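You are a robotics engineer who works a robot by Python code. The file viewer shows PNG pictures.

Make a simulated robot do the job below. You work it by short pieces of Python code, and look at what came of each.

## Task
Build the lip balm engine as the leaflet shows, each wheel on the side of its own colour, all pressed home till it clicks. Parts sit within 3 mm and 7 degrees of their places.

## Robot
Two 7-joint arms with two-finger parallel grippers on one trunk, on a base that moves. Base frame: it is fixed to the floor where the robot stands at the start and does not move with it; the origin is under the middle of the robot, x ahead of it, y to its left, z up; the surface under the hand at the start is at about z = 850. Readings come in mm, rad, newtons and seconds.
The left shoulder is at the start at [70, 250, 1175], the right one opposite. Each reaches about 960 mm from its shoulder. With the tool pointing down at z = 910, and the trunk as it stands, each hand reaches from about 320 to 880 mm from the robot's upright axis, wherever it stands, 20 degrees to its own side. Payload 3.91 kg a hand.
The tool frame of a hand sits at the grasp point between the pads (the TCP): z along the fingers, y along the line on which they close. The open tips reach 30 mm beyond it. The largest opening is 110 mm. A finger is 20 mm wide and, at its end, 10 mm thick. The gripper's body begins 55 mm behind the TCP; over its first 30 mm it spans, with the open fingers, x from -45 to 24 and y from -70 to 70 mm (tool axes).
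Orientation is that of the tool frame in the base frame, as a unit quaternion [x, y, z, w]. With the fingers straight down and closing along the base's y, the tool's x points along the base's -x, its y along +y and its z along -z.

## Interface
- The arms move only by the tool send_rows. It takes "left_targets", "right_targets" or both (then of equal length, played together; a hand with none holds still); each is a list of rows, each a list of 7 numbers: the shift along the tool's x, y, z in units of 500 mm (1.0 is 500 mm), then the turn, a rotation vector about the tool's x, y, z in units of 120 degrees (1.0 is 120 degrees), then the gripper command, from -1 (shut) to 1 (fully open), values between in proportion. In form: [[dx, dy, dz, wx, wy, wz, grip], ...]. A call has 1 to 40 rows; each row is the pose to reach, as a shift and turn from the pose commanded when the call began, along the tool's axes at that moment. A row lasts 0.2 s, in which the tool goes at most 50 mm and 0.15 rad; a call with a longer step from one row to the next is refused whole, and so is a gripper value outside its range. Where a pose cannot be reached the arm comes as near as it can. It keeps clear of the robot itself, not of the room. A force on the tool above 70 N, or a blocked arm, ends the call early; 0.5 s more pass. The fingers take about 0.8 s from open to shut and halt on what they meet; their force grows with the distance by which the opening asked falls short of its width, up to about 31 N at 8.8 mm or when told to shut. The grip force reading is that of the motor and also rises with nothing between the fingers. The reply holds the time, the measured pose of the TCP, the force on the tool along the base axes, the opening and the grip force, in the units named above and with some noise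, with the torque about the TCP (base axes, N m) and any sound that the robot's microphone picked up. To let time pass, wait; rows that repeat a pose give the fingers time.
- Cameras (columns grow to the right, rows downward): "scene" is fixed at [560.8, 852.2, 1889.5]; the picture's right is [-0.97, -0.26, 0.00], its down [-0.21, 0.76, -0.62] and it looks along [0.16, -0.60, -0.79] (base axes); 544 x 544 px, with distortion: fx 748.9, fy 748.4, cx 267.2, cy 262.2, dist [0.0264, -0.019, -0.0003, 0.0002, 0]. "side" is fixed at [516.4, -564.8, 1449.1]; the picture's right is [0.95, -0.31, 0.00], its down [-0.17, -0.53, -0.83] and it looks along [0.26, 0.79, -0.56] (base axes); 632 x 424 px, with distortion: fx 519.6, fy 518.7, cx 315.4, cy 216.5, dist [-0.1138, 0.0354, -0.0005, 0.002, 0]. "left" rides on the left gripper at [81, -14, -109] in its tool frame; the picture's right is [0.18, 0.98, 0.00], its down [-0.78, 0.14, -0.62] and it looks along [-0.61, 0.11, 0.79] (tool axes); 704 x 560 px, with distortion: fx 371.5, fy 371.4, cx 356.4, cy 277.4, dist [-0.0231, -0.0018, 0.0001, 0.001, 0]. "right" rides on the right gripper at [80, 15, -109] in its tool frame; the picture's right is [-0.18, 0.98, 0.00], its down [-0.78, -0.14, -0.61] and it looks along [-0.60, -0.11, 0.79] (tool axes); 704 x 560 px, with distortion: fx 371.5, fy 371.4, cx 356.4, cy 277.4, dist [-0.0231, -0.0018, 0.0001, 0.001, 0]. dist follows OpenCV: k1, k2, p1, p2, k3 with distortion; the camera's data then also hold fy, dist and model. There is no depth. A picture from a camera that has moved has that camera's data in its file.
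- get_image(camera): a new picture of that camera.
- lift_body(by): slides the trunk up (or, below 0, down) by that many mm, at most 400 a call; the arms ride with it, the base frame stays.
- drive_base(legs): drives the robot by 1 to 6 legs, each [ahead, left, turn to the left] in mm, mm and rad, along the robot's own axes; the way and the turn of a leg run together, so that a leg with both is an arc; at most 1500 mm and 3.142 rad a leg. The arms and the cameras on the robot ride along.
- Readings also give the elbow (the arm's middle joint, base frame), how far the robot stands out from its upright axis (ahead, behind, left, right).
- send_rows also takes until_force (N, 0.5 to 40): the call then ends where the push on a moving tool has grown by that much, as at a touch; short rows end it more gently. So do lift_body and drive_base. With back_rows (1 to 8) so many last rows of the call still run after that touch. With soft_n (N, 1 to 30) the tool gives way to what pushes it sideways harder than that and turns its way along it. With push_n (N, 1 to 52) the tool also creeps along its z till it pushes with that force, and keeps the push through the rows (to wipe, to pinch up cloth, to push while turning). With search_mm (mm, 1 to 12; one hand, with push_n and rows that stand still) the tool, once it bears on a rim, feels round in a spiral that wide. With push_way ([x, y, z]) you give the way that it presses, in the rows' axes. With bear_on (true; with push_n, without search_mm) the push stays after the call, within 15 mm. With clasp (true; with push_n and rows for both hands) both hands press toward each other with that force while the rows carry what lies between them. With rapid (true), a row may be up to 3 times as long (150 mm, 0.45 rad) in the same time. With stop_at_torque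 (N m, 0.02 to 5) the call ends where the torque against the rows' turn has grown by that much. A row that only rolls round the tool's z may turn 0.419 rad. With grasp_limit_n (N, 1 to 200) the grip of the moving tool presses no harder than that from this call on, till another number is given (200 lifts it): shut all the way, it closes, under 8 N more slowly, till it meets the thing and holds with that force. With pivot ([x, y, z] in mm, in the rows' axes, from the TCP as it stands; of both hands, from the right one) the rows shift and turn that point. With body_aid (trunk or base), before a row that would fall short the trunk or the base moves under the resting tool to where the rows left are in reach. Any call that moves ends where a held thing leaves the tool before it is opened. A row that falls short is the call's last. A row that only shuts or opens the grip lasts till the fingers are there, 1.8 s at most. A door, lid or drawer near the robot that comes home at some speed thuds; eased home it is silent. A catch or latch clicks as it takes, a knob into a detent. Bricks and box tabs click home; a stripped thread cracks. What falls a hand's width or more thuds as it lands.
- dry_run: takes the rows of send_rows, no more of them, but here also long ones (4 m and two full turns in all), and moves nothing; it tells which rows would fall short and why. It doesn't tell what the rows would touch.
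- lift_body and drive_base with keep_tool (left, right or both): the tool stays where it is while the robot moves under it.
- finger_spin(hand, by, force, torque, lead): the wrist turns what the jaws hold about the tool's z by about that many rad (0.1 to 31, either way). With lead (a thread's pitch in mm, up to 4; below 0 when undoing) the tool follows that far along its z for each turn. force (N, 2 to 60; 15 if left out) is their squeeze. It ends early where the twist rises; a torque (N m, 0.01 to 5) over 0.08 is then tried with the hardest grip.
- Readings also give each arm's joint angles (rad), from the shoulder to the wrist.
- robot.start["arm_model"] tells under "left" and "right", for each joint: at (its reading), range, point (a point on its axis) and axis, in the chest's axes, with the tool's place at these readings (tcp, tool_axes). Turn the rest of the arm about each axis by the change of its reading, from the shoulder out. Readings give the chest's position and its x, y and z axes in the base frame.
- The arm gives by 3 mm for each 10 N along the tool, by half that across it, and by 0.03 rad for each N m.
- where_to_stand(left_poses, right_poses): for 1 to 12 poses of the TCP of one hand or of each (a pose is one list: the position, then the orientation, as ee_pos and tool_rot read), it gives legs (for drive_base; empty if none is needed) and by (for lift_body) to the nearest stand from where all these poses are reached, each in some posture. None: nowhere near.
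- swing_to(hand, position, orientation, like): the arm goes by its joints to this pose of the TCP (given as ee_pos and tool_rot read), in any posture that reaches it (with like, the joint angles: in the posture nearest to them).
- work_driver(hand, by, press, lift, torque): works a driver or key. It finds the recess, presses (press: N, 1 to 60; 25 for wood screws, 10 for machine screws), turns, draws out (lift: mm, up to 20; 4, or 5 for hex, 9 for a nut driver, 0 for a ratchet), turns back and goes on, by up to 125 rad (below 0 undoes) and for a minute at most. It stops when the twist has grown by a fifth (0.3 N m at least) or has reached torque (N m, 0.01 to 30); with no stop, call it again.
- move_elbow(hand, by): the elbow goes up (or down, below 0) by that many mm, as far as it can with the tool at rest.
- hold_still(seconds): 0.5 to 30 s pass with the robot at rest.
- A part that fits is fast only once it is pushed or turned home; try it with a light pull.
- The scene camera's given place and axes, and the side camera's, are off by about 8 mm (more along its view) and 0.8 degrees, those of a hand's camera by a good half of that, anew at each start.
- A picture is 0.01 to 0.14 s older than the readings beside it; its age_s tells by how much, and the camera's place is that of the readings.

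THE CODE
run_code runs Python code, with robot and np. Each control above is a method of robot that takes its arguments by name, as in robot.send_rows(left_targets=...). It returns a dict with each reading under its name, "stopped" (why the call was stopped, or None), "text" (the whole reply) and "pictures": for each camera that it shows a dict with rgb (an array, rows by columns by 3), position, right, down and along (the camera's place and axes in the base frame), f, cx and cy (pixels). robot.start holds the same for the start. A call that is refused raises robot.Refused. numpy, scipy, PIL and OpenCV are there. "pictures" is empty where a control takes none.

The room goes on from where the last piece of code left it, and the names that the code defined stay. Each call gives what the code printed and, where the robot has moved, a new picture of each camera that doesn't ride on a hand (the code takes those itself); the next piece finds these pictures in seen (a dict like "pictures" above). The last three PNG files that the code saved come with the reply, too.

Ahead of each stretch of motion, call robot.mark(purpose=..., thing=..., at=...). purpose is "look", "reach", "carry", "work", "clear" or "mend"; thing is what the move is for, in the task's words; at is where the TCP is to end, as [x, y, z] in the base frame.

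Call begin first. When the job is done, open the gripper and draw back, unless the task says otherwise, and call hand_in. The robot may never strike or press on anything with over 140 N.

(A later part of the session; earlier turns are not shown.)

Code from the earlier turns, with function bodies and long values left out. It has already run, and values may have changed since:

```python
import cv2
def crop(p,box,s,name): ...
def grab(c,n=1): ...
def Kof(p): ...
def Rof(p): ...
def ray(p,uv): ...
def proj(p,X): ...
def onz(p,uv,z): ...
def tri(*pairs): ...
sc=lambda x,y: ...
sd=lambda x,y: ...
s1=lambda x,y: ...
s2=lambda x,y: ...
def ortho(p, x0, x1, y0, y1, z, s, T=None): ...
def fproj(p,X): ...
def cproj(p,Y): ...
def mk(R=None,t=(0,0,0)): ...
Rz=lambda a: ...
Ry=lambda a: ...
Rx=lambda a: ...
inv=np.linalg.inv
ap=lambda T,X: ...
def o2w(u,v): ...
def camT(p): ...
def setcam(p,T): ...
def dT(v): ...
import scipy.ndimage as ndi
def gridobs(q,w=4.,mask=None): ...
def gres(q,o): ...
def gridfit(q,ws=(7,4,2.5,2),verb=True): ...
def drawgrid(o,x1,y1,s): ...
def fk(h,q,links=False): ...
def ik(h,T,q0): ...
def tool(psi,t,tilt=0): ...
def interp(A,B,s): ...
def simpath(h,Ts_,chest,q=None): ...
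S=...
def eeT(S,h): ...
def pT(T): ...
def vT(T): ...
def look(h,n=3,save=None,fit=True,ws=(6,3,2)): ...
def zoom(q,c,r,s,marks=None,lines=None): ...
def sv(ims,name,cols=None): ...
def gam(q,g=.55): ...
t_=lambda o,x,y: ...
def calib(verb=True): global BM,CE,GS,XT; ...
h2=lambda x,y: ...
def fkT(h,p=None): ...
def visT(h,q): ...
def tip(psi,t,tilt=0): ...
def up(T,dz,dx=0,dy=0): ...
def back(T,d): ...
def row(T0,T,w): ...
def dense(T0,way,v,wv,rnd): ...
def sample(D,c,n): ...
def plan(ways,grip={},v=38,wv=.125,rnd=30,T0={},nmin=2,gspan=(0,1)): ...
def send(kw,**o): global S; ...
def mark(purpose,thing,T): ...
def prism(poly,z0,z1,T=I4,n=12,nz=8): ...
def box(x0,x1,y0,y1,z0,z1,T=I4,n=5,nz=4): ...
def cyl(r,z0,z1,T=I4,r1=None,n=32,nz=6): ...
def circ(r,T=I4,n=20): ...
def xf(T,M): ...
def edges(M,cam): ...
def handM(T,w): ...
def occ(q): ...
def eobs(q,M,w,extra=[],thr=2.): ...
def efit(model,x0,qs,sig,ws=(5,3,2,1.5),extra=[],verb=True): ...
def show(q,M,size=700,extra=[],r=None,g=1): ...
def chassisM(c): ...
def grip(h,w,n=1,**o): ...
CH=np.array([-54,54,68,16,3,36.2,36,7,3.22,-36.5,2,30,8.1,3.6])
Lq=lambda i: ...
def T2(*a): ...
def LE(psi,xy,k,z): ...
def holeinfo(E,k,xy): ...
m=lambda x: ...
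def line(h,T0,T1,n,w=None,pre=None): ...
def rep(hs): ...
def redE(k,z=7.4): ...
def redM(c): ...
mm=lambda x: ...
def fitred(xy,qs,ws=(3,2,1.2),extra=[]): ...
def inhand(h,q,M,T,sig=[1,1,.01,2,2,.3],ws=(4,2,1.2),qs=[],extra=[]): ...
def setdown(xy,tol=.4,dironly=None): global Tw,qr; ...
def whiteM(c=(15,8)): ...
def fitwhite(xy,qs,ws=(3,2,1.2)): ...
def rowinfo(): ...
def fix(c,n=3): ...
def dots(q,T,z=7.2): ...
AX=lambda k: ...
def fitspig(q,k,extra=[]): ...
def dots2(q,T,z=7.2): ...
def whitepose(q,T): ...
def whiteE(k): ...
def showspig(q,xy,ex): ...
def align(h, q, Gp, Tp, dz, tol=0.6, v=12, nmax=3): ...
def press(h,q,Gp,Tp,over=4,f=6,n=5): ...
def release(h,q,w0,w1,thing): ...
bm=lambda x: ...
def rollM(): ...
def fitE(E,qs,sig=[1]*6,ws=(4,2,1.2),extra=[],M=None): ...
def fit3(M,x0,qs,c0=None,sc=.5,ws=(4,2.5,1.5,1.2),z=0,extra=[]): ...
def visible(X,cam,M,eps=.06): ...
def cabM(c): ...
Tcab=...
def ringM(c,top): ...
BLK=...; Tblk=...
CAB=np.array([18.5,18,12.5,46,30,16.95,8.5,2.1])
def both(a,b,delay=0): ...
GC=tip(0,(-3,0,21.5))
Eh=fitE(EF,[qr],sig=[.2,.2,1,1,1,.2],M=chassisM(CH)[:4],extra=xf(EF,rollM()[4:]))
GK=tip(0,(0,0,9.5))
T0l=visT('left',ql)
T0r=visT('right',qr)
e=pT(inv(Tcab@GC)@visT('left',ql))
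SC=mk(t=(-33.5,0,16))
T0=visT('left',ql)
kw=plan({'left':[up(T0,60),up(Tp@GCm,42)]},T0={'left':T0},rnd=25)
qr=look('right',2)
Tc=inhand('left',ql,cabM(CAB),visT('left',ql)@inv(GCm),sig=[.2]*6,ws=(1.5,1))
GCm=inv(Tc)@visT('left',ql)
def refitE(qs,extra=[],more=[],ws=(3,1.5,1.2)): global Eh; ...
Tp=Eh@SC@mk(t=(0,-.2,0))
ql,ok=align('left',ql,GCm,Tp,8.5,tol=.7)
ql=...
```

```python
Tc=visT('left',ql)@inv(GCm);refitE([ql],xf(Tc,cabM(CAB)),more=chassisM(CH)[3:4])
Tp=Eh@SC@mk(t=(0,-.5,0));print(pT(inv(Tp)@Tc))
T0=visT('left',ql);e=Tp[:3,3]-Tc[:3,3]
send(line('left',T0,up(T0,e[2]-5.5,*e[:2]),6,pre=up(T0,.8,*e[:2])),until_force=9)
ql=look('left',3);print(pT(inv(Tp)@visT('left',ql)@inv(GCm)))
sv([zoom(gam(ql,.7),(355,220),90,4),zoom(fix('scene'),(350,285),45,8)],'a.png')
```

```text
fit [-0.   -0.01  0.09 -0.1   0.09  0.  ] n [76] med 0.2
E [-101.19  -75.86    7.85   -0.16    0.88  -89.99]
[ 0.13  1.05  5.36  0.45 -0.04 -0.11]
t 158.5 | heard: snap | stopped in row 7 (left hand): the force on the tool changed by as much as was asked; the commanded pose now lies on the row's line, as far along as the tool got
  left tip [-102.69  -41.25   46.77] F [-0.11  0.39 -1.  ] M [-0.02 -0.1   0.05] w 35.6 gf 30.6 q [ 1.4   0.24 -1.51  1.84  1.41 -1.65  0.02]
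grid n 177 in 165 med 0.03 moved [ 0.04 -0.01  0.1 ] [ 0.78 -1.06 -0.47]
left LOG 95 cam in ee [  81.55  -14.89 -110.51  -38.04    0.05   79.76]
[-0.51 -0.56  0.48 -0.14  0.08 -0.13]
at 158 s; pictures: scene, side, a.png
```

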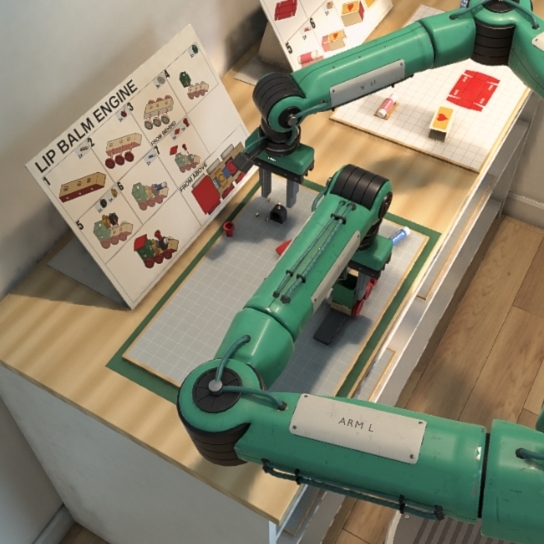

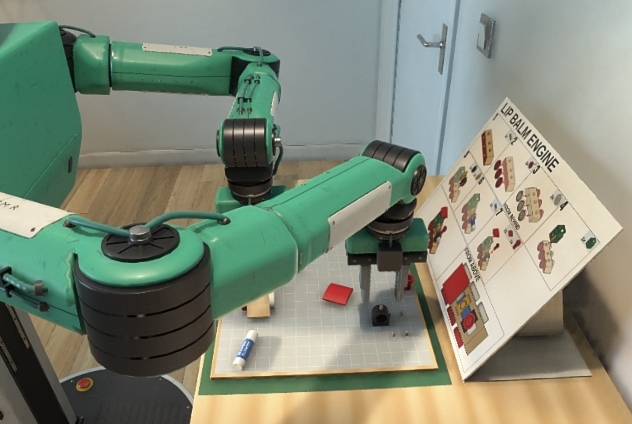

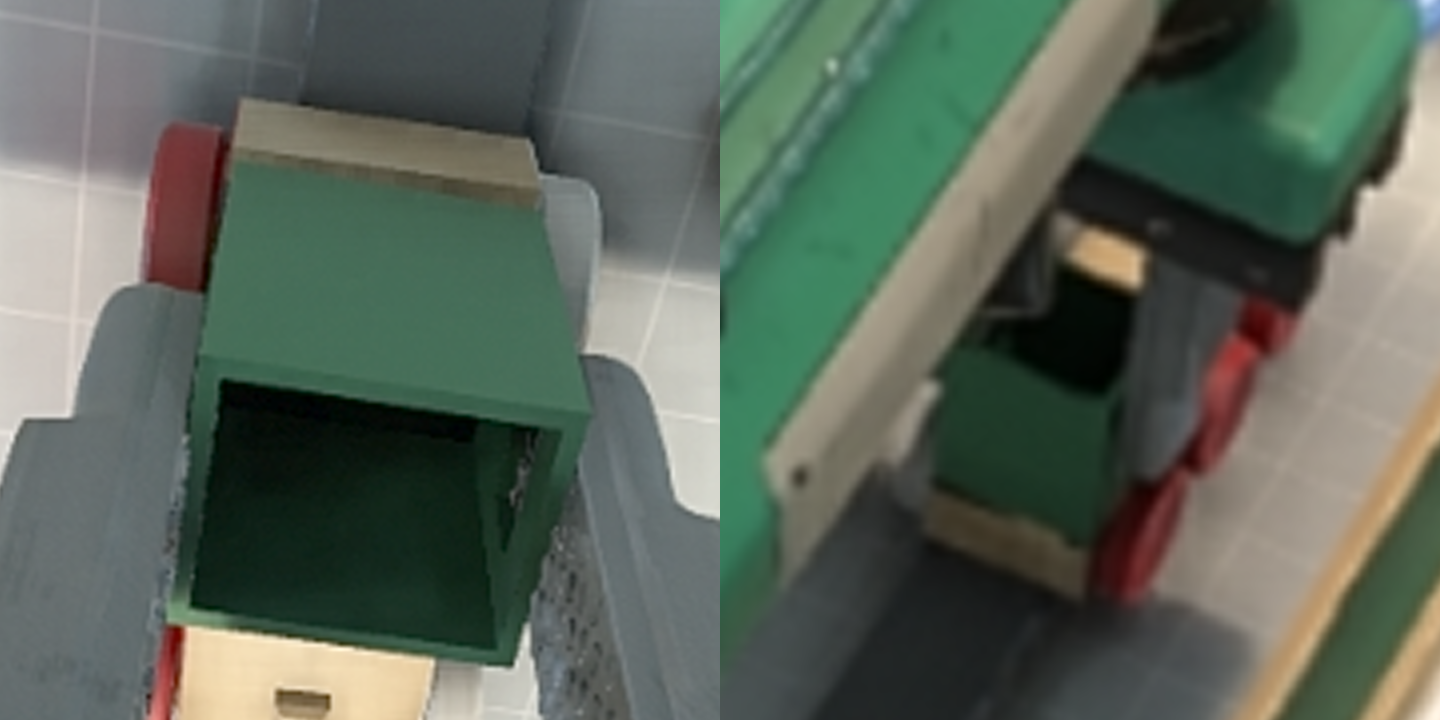

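```python
Tc=visT('left',ql)@inv(GCm)
E_=fitE(Tc@inv(SC),[ql],sig=[.3,.3,.5,1,1,.5],M=chassisM(CH)[:1]+chassisM(CH)[3:4],extra=xf(Tc,cabM(CAB))+xf(Eh,rollM()[4:]),ws=(2,1.2));print('cab on chassis',pT(inv(E_)@Tc))
T0l=release('left',ql,36,50,'cab')
LW=tip(-69.3,(-50,105,85))
Tblk,_=fit3(ringM(BLK,0),(*Tblk[:2,3],-90.4),[Lq(90),Lq(91)],ws=(2,1.2))
qr=look('right',2)
mark('reach','black ring',Tblk@GK)
send(plan({'left':[up(T0l,42),LW],'right':[up(Tblk@GK,25),Tblk@GK]},{'left':35},T0={'left':T0l,'right':visT('right',qr)},rnd=12,v=30,gspan=(.5,1)))
qr=look('right',2);e=pT(inv(Tblk@GK)@visT('right',qr));print(e);assert np.abs(e[:3]).max()<2.5
grip('right',0)
qr=look('right',3)
Tk=inhand('right',qr,ringM(BLK,0),Tblk,sig=[.5,.5,1,1,1,.5],ws=(2.5,1.5,1));GKm=inv(Tk)@visT('right',qr)
im1=show(qr,xf(Tk,ringM(BLK,0)),g=.5)
SK=mk(t=(30,0,16));Tp=Eh@SK;T0=visT('right',qr)
mark('carry','black ring',Tp@GKm)
send(plan({'right':[up(T0,50),up(Tp@GKm,36)]},T0={'right':T0},rnd=25,v=32))
qr=look('right',4,'b.png');ql=look('left',3,'c.png')
Tk=inhand('right',qr,ringM(BLK,0),visT('right',qr)@inv(GKm),sig=[.2]*6,ws=(1.5,1));GKm=inv(Tk)@visT('right',qr)
refitE([ql,qr],xf(Tk,ringM(BLK,0)),more=xf(SC,cabM(CAB))+chassisM(CH)[2:4])
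sv([im1,show(qr,xf(Eh,rollM()+xf(SC,cabM(CAB)))+xf(Tk,ringM(BLK,0)),g=.6)],'a.png')
```

```text
fit [-0.14  0.04  0.87 -0.07  0.54  0.08] n [63] med 0.22
E [-101.83  -75.26    8.38   -0.42    1.    -89.24]
cab on chassis [-33.44  -0.07  15.9    0.14  -0.04  -0.87]
t 159.6
  left tip [-103.14  -40.57   47.06] F [-0.03  0.1  -0.3 ] M [-0.06 -0.01 -0.02] w 49.5 gf 0.0 q [ 1.4   0.24 -1.51  1.84  1.41 -1.66  0.02]
fit [  93.38 -155.86  -90.52] n [100, 63] med 0.11
grid n 172 in 170 med 0.028 moved [ 0.15  0.19 -0.08] [ 2.16  0.16 -0.33]
right LOG 96 cam in ee [  82.16   14.18 -110.36  -38.14   -0.03  100.32]
t 161.9
  left tip [-51.67 104.54  84.61] F [ 0.32 -0.02  0.3 ] M [-0.01  0.03  0.  ] w 34.7 gf 0.1 q [ 1.42  0.59 -1.41  1.93  1.47 -1.68  0.11]
  right tip [  91.15 -154.59    9.83] F [-0.68  0.23 -0.5 ] M [-0.01  0.02  0.  ] w 40.0 gf 0.1 q [ 1.54  0.51 -1.75  1.43 -1.57  1.37 -0.65]
grid n 143 in 140 med 0.024 moved [ 0.09  0.07 -0.19] [ 2.   -0.13  0.36]
right LOG 97 cam in ee [  81.55   14.49 -110.88  -37.99    0.03  100.24]
[ 1.07 -0.18  0.16 -0.11 -0.24 -0.16]
t 162.4 | left_mean force: [-0.04, -0.1, 0.22] | right_mean force: [0.08, -0.03, 0.14]
  right tip [  92.66 -153.33    9.42] F [0.17 0.15 0.  ] M [-0.03  0.01 -0.03] w 25.0 gf 31.3 q [ 1.54  0.51 -1.75  1.43 -1.57  1.37 -0.65]
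grid n 142 in 141 med 0.03 moved [ 0.08  0.04 -0.1 ] [1.14 1.72 1.3 ]
right LOG 98 cam in ee [  82.54   16.13 -110.43  -37.88    0.02  100.39]
fit [ 0.    0.24  0.11  0.22 -0.03  0.07] n [67] med 0.1
part [  93.35 -156.08    0.07    0.      0.24  -90.41] in hand [  -0.56   -0.17   39.25  179.93   -0.46 -179.93]
t 164.8
  right tip [-102.64 -103.07   69.23] F [-0.6  -0.06  0.9 ] M [-0.02  0.    0.  ] w 25.0 gf 30.3 q [ 1.65  0.62 -1.73  2.07 -1.56  1.43 -0.13]
grid n 161 in 157 med 0.036 moved [ 0.02  0.1  -0.14] [1.57 1.13 0.72]
right LOG 99 cam in ee [  82.22   14.18 -108.51  -38.02   -0.05  100.39]
grid n 297 in 291 med 0.04 moved [-0.06 -0.02  0.03] [ 0.8  -0.7  -1.22]
left LOG 100 cam in ee [  79.88  -14.15 -109.26  -37.86    0.01   79.78]
fit [ 0.   -0.01  0.01  0.    0.01 -0.02] n [68] med 0.07
part [-101.29 -105.11   60.     -0.3     1.08  -90.01] in hand [  -0.56   -0.16   39.27  179.93   -0.46 -179.94]
fit [-0.    0.03 -0.04 -0.1   0.54  0.02] n [30, 156] med 0.24
E [-100.65  -75.76    7.87   -0.16    0.91  -90.03]
at 165 s; pictures: scene, side, b.png, c.png, a.png
```

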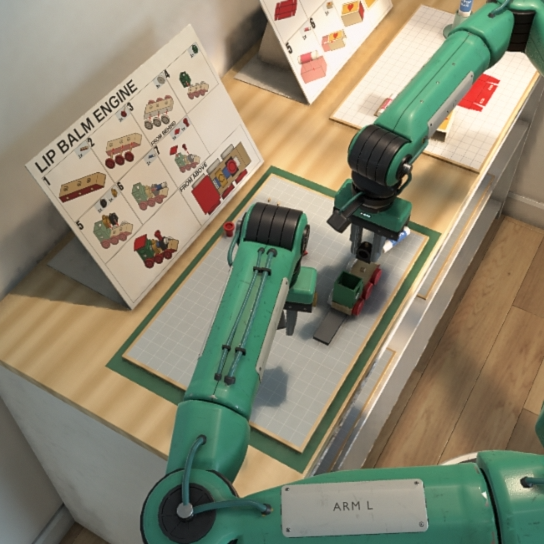

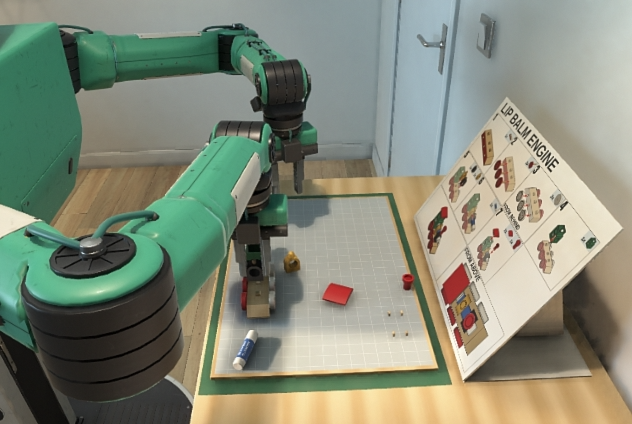

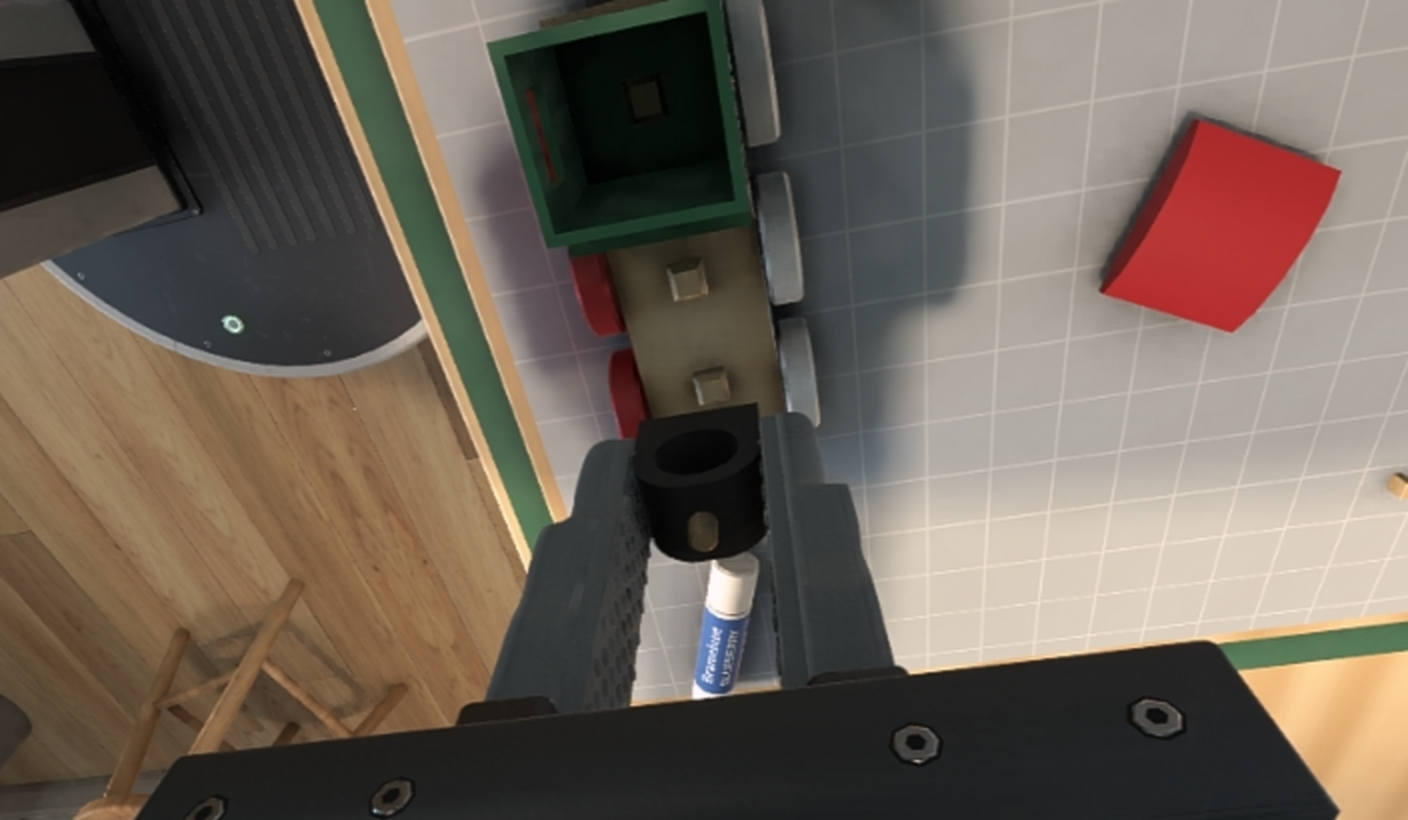

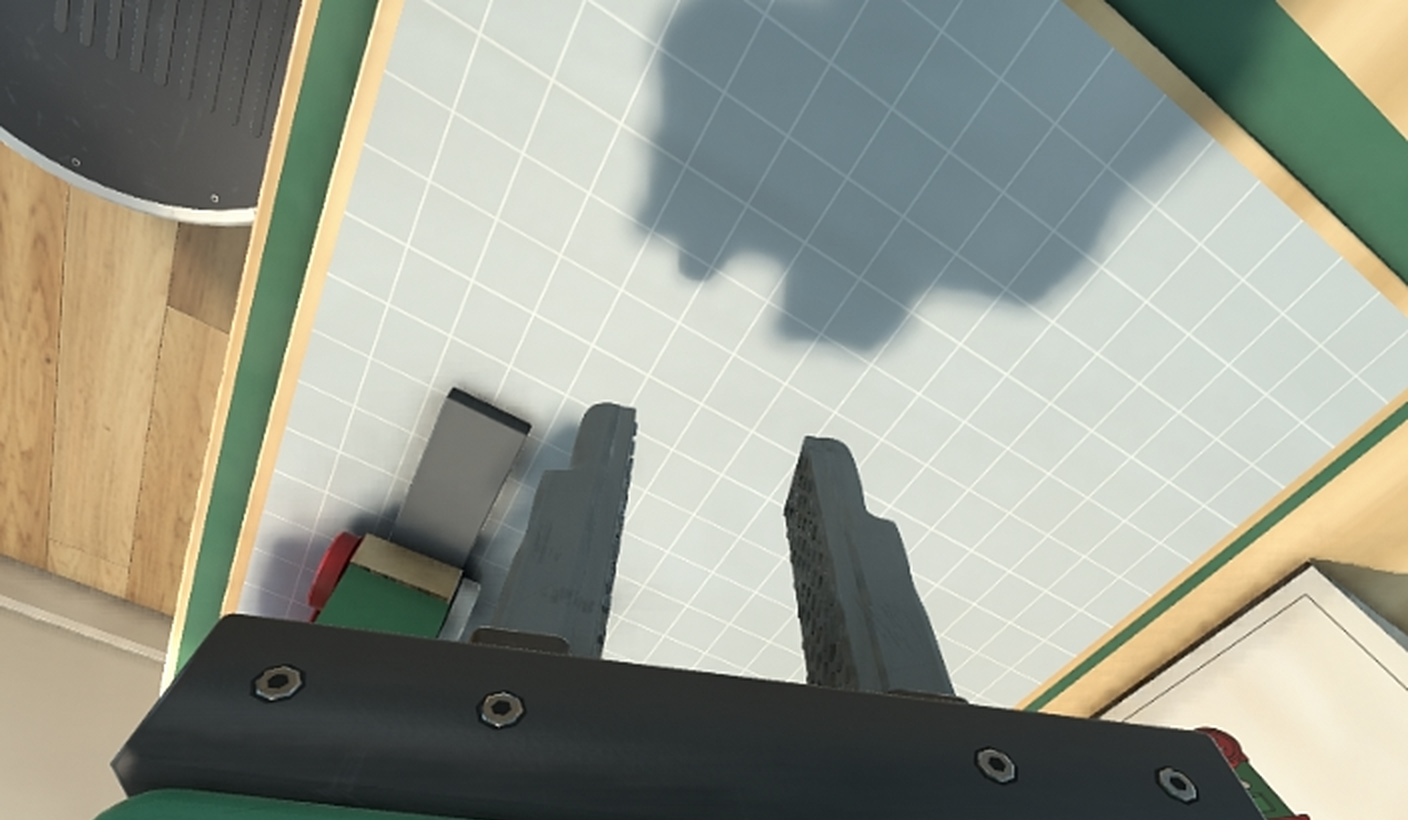

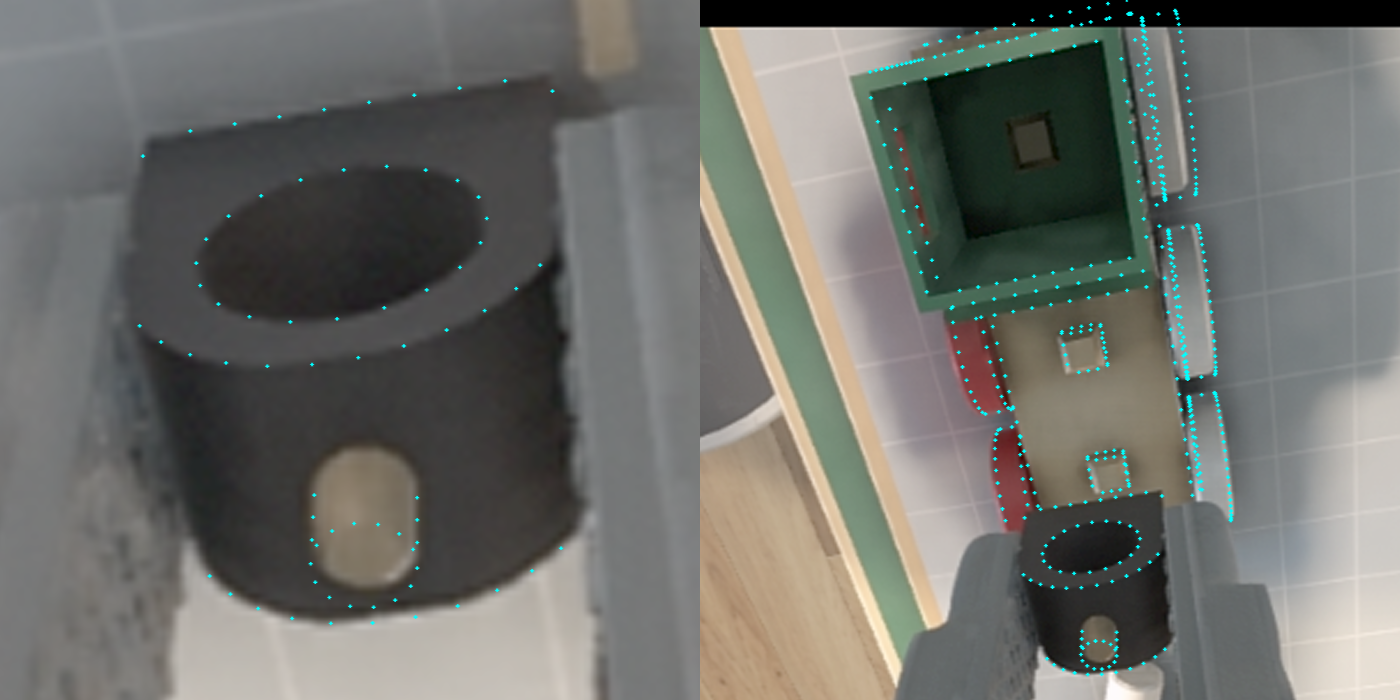

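```python
SCm=inv(E_)@Tc
def score(M,qs,extra):
    t=0
    for q in qs:
        i,uv,n,wt=eobs(q,M,1.5,extra);r=((fproj(q,edges(M,q['position'])[0][i])-uv)*n).sum(1);t+=(wt*np.exp(-.5*(r/.5)**2)).sum()
    return t
def refitE(qs,extra=[],more=[],R=1.5):
    global Eh
    M=chassisM(CH)[:1]+more;ex=extra+xf(Eh,rollM()[4:])
    c=[(score(xf(Eh@mk(t=(a,b,0)),M),qs,ex),a,b) for a in np.arange(-R,R+.01,.5) for b in np.arange(-R,R+.01,.5)];_,a,b=max(c);print('start',a,b)
    Eh=fitE(Eh@mk(t=(a,b,0)),qs,sig=[.1,.1,.7,1,1,.05],M=M,extra=ex,ws=(1.8,1.3,1))
refitE([ql,qr],xf(Tk,ringM(BLK,0)),more=xf(SCm,cabM(CAB))+chassisM(CH)[2:4])
x=efit(lambda x:xf(Eh@mk(t=(*x,0)),chassisM(CH)[3:4]),[0,0],[qr],[1,1],ws=(1.5,1))
sv(show(qr,xf(Eh,rollM()+xf(SCm,cabM(CAB)))+xf(Tk,ringM(BLK,0)),1100,g=.6),'a.png')
```

```text
start 0.0 0.0
fit [-0.96  0.08  0.65 -0.06 -0.45  0.03] n [25, 155] med 0.2
E [-101.11  -75.7     7.91   -1.11    1.    -89.38]
fit [-0.19 -0.02] n [24] med 0.19
at 165 s; pictures: a.png
```

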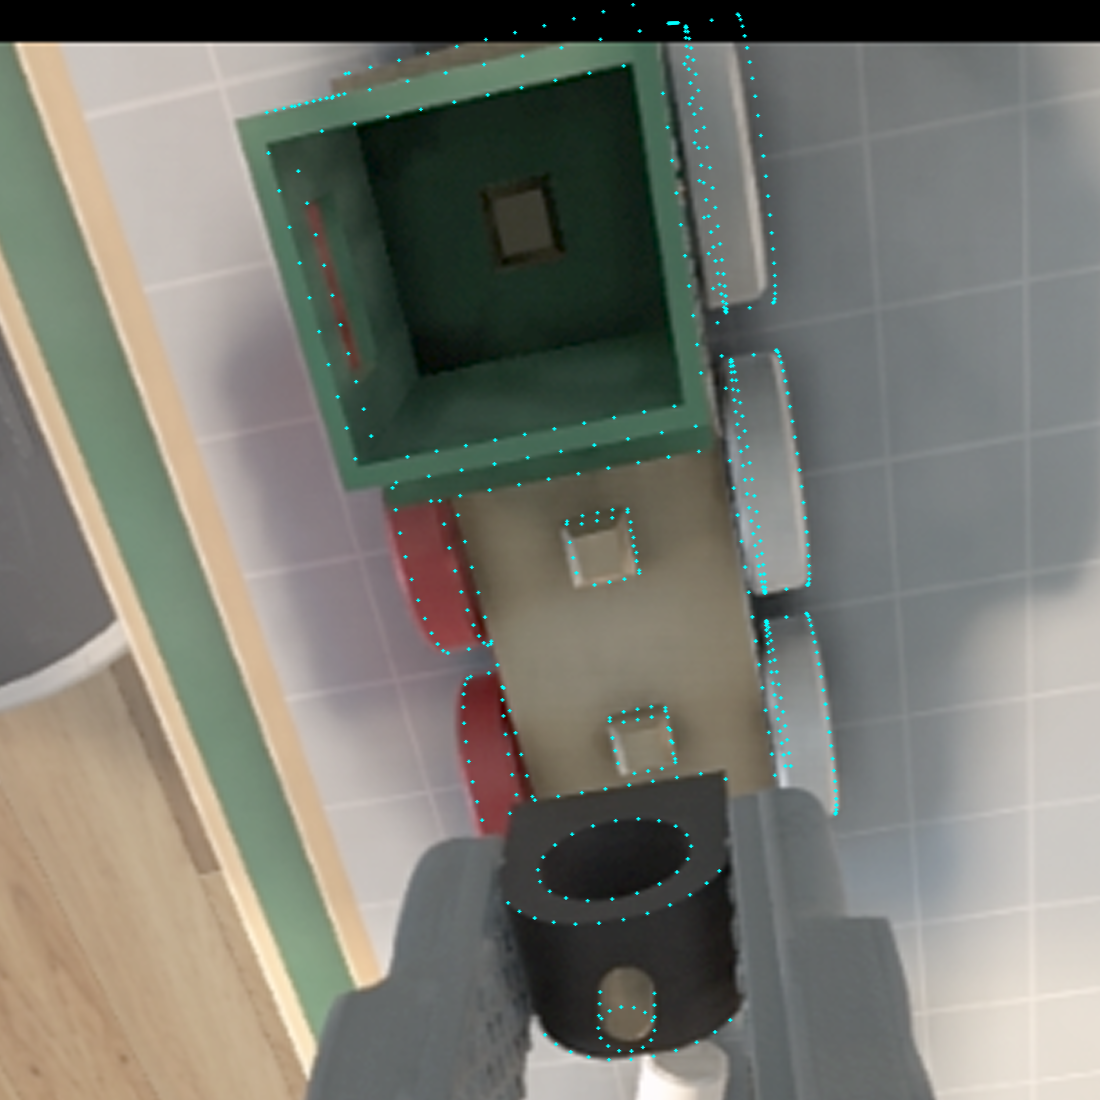

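```python
C=onz(qr,[h2(488,44),h2(547,248),h2(752,209)],70.3);print(C,ap(Eh@SCm,[[-18.5,-18,46],[12.5,-18,46],[12.5,18,46]]))
def refitE(qs,extra=[],more=[],R=2.5):
    global Eh
    M=chassisM(CH)[:1]+more;ex=extra+xf(Eh,rollM()[4:]);D=[]
    for q in qs:
        X,Tn=edges(xf(Eh,M),q['position']);v=visible(X,q['position'],xf(Eh,M)+ex+occ(q));X=X[v]
        t=fproj(q,X+.2*Tn[v])-fproj(q,X);t/=np.linalg.norm(t,axis=1)[:,None]+1e-9
        g=np.sqrt(q['rgb'].astype(np.float32))*16
        D.append((q,ap(inv(Eh),X),np.c_[-t[:,1],t[:,0]],ndi.gaussian_filter(g,(.8,.8,0),order=(0,1,0)),ndi.gaussian_filter(g,(.8,.8,0),order=(1,0,0))))
    def sc3(T):
        s=0
        for q,X,n,gx,gy in D:
            if len(X)==0: continue
            uv=fproj(q,ap(T,X)).astype(np.float32);a=cv2.remap(gx,uv[None,:,0],uv[None,:,1],cv2.INTER_LINEAR)[0];b=cv2.remap(gy,uv[None,:,0],uv[None,:,1],cv2.INTER_LINEAR)[0]
            s+=np.minimum(np.linalg.norm(a*n[:,:1]+b*n[:,1:],axis=1),12).sum()
        return s
    c=[(sc3(Eh@mk(Rz(y),(a,b,0))),a,b,y) for a in np.arange(-R,R+.01,.33) for b in np.arange(-R,R+.01,.33) for y in np.arange(-2.5,2.6,.5)];_,a,b,y=max(c);print('start',round(a,2),round(b,2),y)
    Eh=fitE(Eh@mk(Rz(y),(a,b,0)),qs,sig=[.1,.1,.7,1,1,.05],M=M,extra=ex,ws=(1.8,1.3,1))
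Eh=mk(Rz(-89.2)@Ry(.9),(-101.8,-75.5,7.85))
refitE([ql,qr],xf(Tk,ringM(BLK,0)),more=xf(SCm,cabM(CAB))+chassisM(CH)[2:4])
x=efit(lambda x:xf(Eh@mk(t=(*x,0)),chassisM(CH)[3:4]),[0,0],[qr],[1,1],ws=(1.5,1))
sv(show(qr,xf(Eh,rollM()+xf(SCm,cabM(CAB)))+xf(Tk,ringM(BLK,0)),1100,g=.6),'a.png')
```

```text
[[-120.34  -24.96   70.3 ]
 [-120.44  -55.72   70.3 ]
 [ -83.81  -55.66   70.3 ]] [[-118.36  -24.73   70.98]
 [-118.5   -55.73   70.47]
 [ -82.5   -55.88   69.85]]
start 0.14 0.47 0.5
fit [ 0.14  0.18  0.24 -0.08  0.09  0.07] n [31, 227] med 0.26
E [-101.24  -75.55    7.92    0.15    1.08  -88.46]
fit [-0.04 -0.01] n [24] med 0.11
at 165 s; pictures: a.png
```

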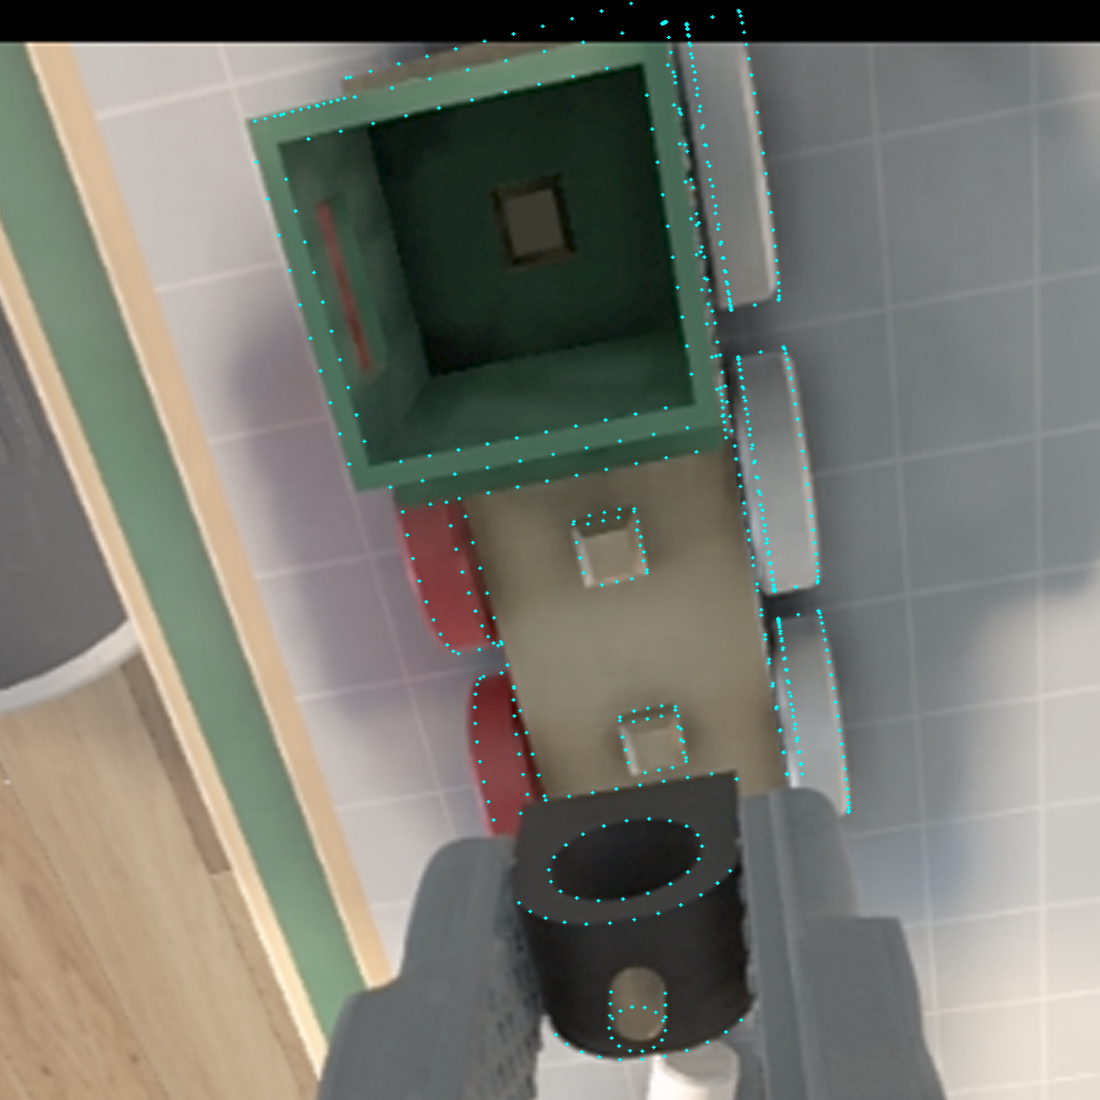

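```python
exk=xf(Tk,ringM(BLK,0))
Tc=fitE(Eh@SCm,[qr,ql],sig=[.3,.3,1,1,1,.3],M=cabM(CAB),ws=(1.8,1.2,1))
Eh=fitE(Eh,[qr,ql],sig=[.1,.1,1,1,1,.05],M=chassisM(CH)[:4],extra=exk+xf(Tc,cabM(CAB))+xf(Eh,rollM()[4:]),ws=(1.8,1.2,1))
SCm=inv(Eh)@Tc;print('cab',pT(SCm))
Tp=Eh@SK
qr,ok=align('right',qr,GKm,Tp,7.5,tol=.7)
if ok:
    mark('work','black ring',Tp@GKm);qr=press('right',qr,GKm,Tp,over=5.5,f=9,n=6)
sv([zoom(gam(qr,.6),(355,200),120,3),zoom(fix('scene'),(350,285),45,8)],'a.png')
```

```text
fit [-0.04 -0.09 -0.6   0.01 -0.02  0.43] n [120, 14] med 0.09
E [-102.26  -42.45   24.87    0.23    0.97  -89.93]
fit [-0.    0.09  0.25 -0.01  0.02  0.02] n [108, 27] med 0.19
E [-101.22  -75.54    7.94    0.15    1.17  -88.21]
cab [-33.44   0.04  16.26   0.11  -0.21  -1.72]
t 166.3
  right tip [-101.72 -104.6    40.62] F [-0.54  0.06 -0.5 ] M [ 0.03 -0.02  0.  ] w 25.0 gf 30.9 q [ 1.61  0.62 -1.76  2.07 -1.63  1.4  -0.15]
grid n 134 in 130 med 0.034 moved [ 0.01  0.1  -0.19] [ 1.49 -0.1   0.33]
right LOG 101 cam in ee [  81.22   14.12 -110.36  -38.     -0.15  100.31]
part - seat [-0.53  0.17  7.68 -0.04 -0.33 -0.28]
t 168.3 | heard: snap | stopped in row 7 (right hand): the force on the tool changed by as much as was asked; the commanded pose now lies on the row's line, as far along as the tool got
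  right tip [-102.29 -104.53   33.41] F [ 0.28 -1.38  1.8 ] M [ 0.01 -0.01  0.06] w 25.0 gf 30.3 q [ 1.59  0.62 -1.76  2.06 -1.65  1.39 -0.15]
grid n 130 in 128 med 0.04 moved [ 0.01  0.06 -0.13] [2.18 0.64 1.23]
right LOG 102 cam in ee [  82.25   14.53 -110.42  -38.07   -0.01  100.3 ]
part - seat [ 0.7  -0.04  0.2  -0.05 -0.03 -0.34]
at 168 s; pictures: scene, side, a.png
```

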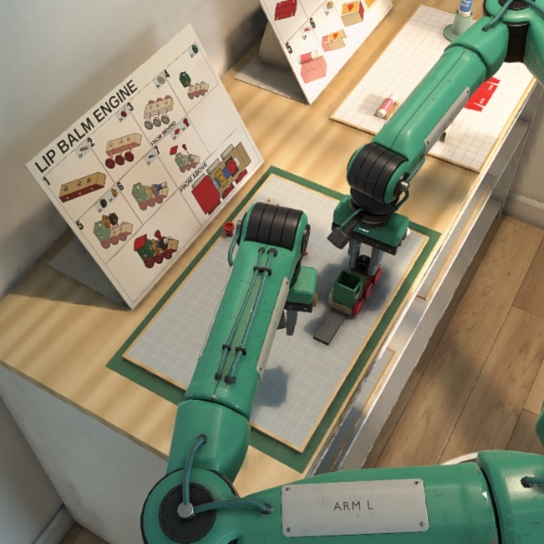

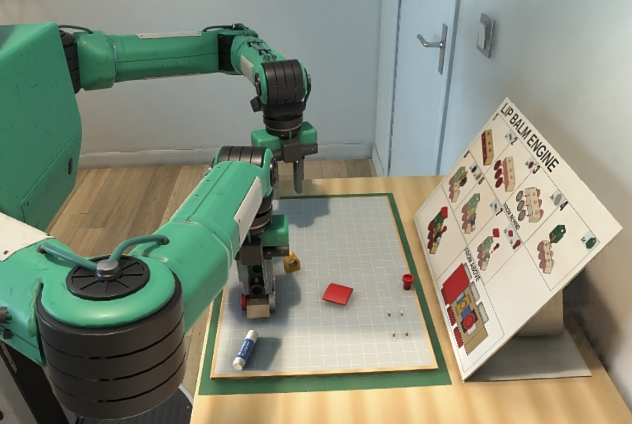

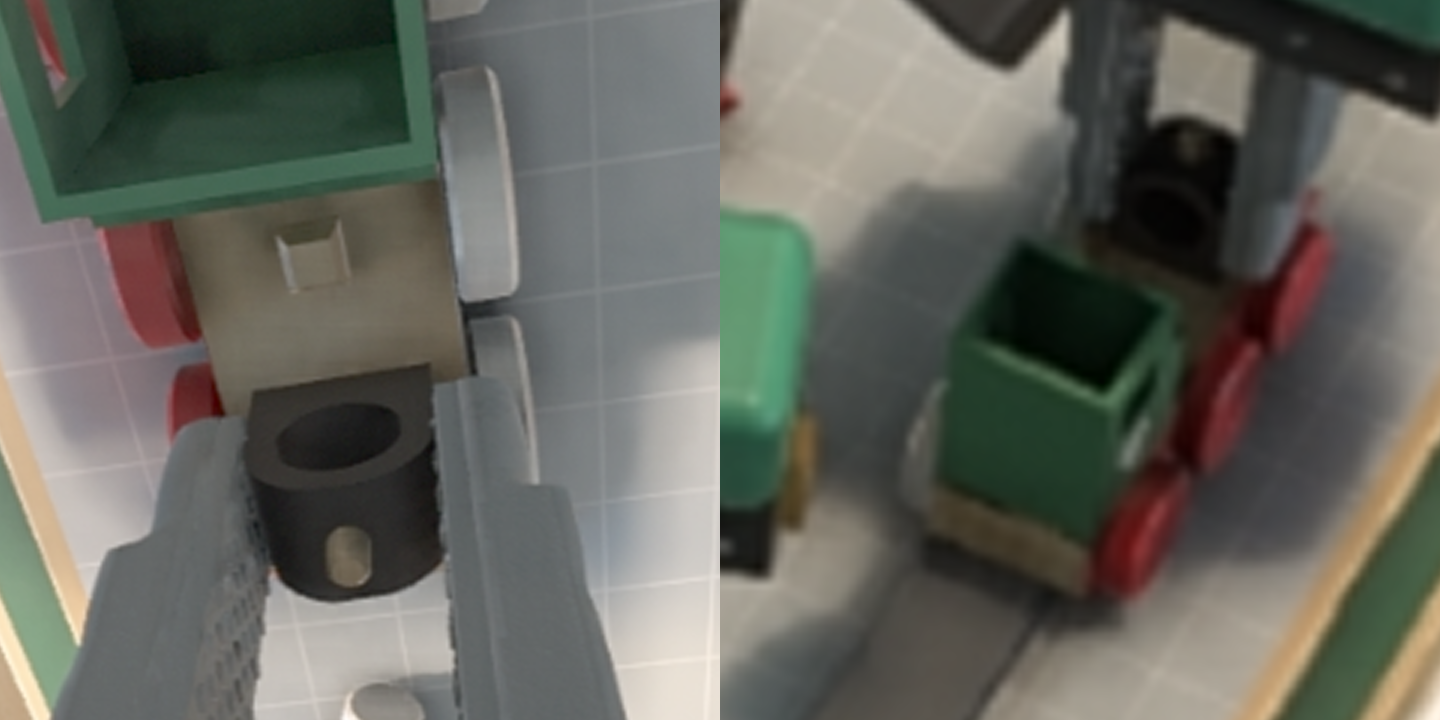

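```python
def balmM(c):
    r,L,a,b=c   # x=0 at the cap's end, the base toward -x
    T=mk(Ry(90))
    return [cyl(r,-L,0,T,n=24,nz=30),circ(r+.05,T@mk(t=(0,0,-a)),24),circ(r+.05,T@mk(t=(0,0,-b)),24)]
print(T2((90,(99,556)),(99,(737,563))),onz(Lq(3),[h2(483,187),h2(638,208)],8))
mm=lambda x:xf(mk(Rz(x[2]),(x[0],x[1],x[3])),balmM(x[3:]))
x=efit(mm,[-105,-177,76,8,67,20,58],[Lq(i) for i in(3,46,52,90,99)],[2,2,2,.3,1,1,1],ws=(3,2,1.5,1.2))
Tb=mk(Rz(x[2]),(x[0],x[1],x[3]));BAL=x[3:]
ims=[show(Lq(i),mm(x),700) for i in(52,90)]
def fingM(w): return [box(-10,10,s*w/2,s*(w/2+10),5,30,n=[8,0,0,0],nz=[12,12,0,0]) for s in(-1,1)]
Tf=visT('right',Lq(80));x=efit(lambda x:xf(Tf@mk(t=x),fingM(70.2)),[0,0,0],[Lq(79)],[2,.3,2],ws=(4,2,1.5));ims.append(show(Lq(79),xf(Tf,fingM(70.2)),700))
Tf=visT('left',Lq(83));ims.append(show(Lq(82),xf(Tf,fingM(45.7)),700))
sv(ims,'a.png',2)
print([l for l in S['text'].split('\n') if 'allow' in l or 'elbow' in l])
GBa=tip(180,(2.3,0,-5),-10);SB=mk(t=(47.7,0,33))
kw=plan({'right':[up(Tb@GBa,60),Tb@GBa,mk(t=(0,-20,70))@Tb@mk(Rz(-82))@GBa,Eh@SB@mk(t=(64,0,0))@GBa,Eh@SB@GBa]},v=45,wv=.14,rnd=0)
print(len(kw['right_targets']),robot.dry_run(**kw)['text'])
```

```text
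[-104.73 -177.68    8.17] [[-126.61 -241.97    8.  ]
 [-105.73 -176.16    8.  ]]
fit [-105.01 -177.13   73.41    8.03   67.04   19.23   56.86] n [120, 106, 58, 117, 68] med 0.26
fit [0.1  0.04 1.63] n [49] med 0.51
['left_elbow: [700.5, 626.8, 1125.2]', 'right_elbow: [450.0, -264.7, 1175.7]', "right joints allow a turn about the tool's z of: [3.142, -2.793]"]
28 every row is in reach
at 168 s; pictures: scene, side, a.png
```

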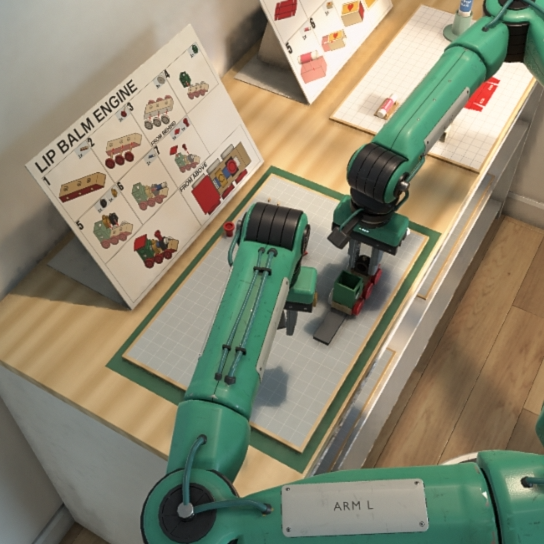

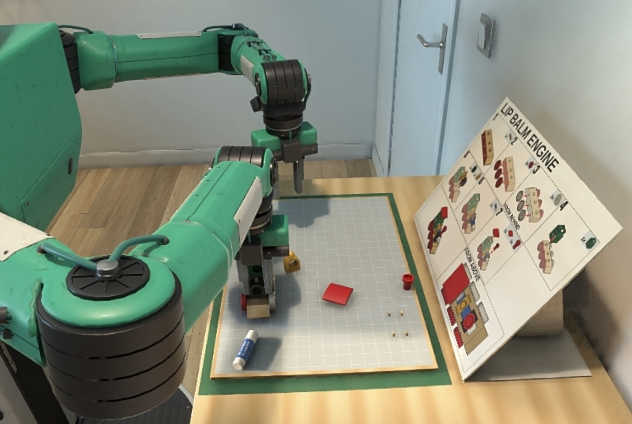

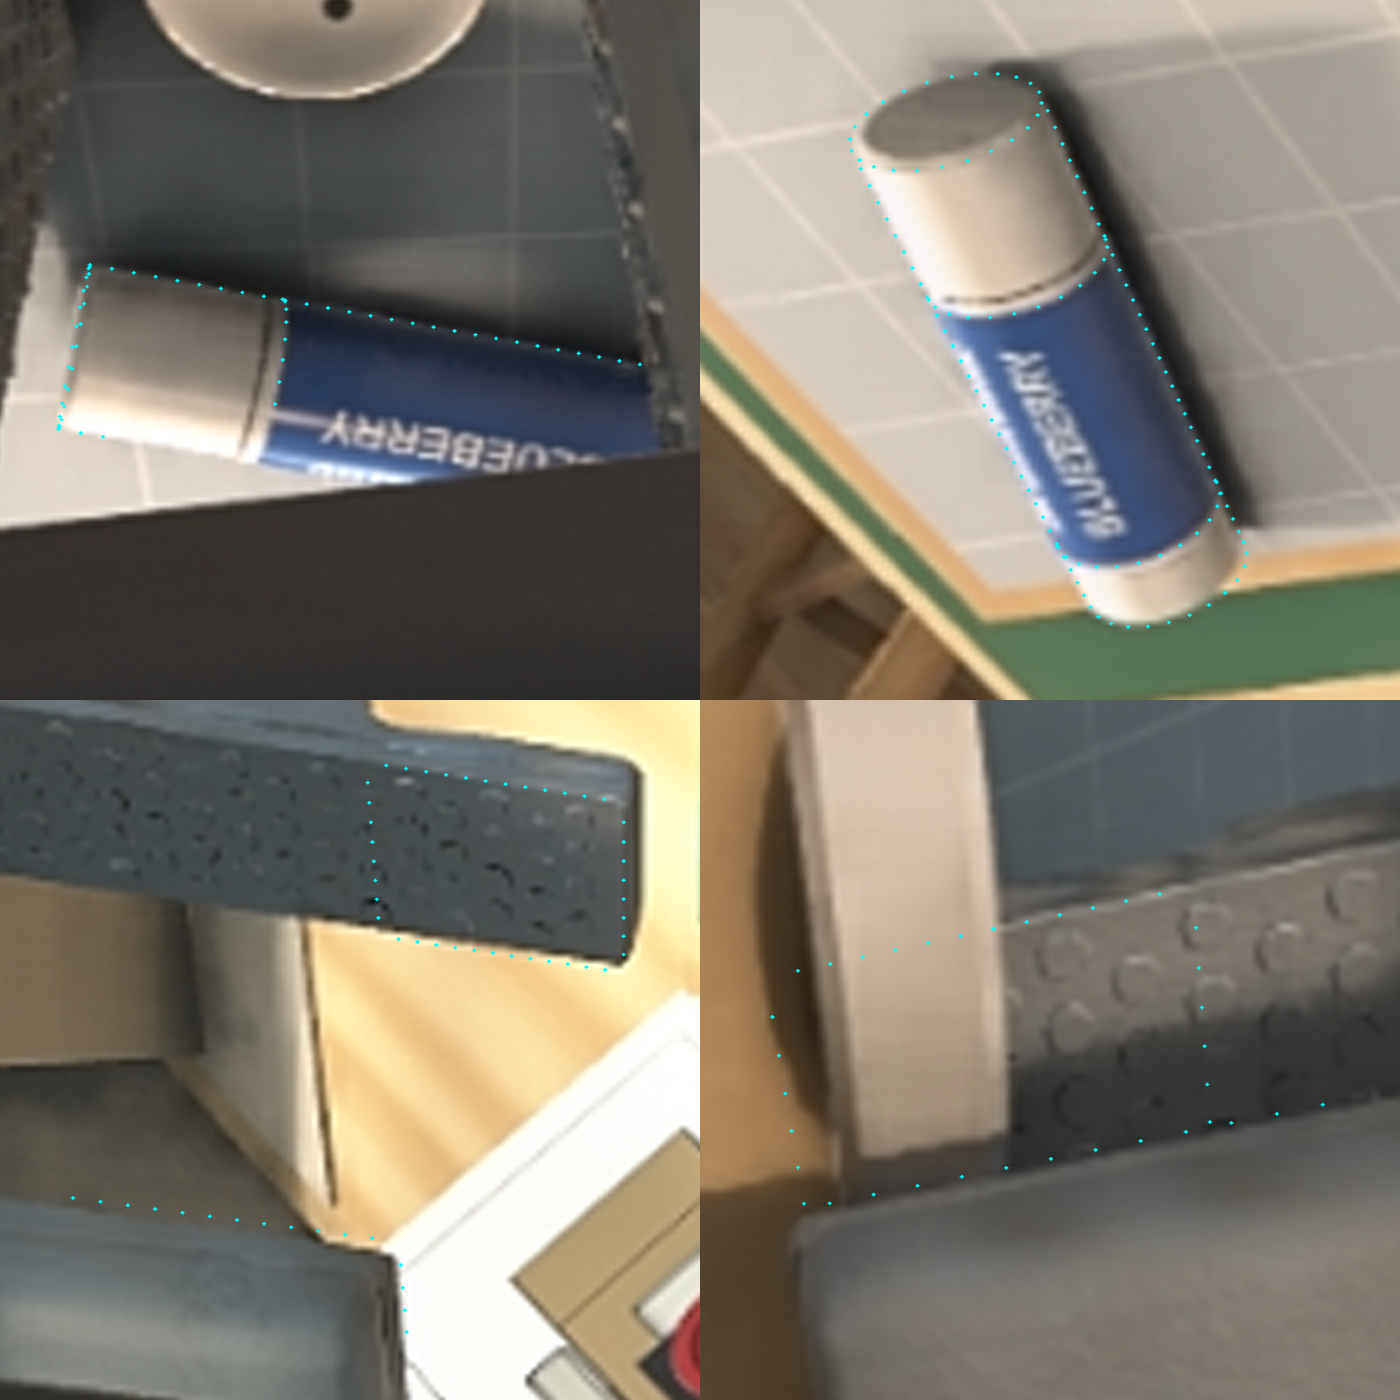

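```python
T0=release('right',qr,25,38,'black ring')
GBa=tip(180,(2.0,0,-5.2),-10);Tg=Tb@GBa
mark('reach','lip balm',Tg)
send(plan({'right':[up(T0,22,0,-12),up(Tg,52),up(Tg,28)]},{'right':30},T0={'right':T0},rnd=14,v=24,gspan=(.5,.9)))
qr=look('right',4,'b.png')
Tb,_=fit3(balmM(BAL),(*Tb[:2,3],73.4),[qr,Lq(46)],z=8.03,ws=(2,1.2));Tg=Tb@GBa
send(plan({'right':[up(Tg,14),Tg]},T0={'right':visT('right',qr)},rnd=6,v=14))
qr=look('right',3);e=pT(inv(Tg)@visT('right',qr));print(e)
sv(show(qr,xf(Tb,balmM(BAL)),g=.8),'a.png')
```

```text
t 169.6
  right tip [-101.27 -104.22   33.3 ] F [ 0.32 -1.16 -1.5 ] M [-0.05  0.02  0.  ] w 37.9 gf 0.0 q [ 1.59  0.62 -1.76  2.06 -1.64  1.39 -0.15]
t 171.4
  right tip [-106.16 -175.24   30.02] F [ 0.26  0.18 -0.6 ] M [-0.   -0.02  0.02] w 30.0 gf 0.0 q [ 1.62  0.69 -1.81  2.07 -1.63  1.54  0.1 ]
grid n 84 in 82 med 0.018 moved [-0.01  0.02 -0.05] [ 1.74 -0.68 -0.73]
right LOG 103 cam in ee [  79.87   14.92 -108.78  -37.99   -0.04  100.2 ]
fit [-105.05 -177.18   73.25] n [118, 106] med 0.26
t 172.7
  right tip [-106.18 -174.41    4.28] F [-0.9   0.27 -0.1 ] M [0.04 0.01 0.03] w 30.0 gf 0.2 q [ 1.59  0.68 -1.85  2.05 -1.67  1.5   0.1 ]
grid n 82 in 73 med 0.024 moved [-0.04  0.06 -0.16] [ 1.22 -0.58  0.48]
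right LOG 104 cam in ee [  80.62   14.67 -108.76  -37.86    0.    100.32]
[-0.04 -0.46 -0.8   0.2  -0.09 -0.35]
at 173 s; pictures: scene, side, b.png, a.png
```

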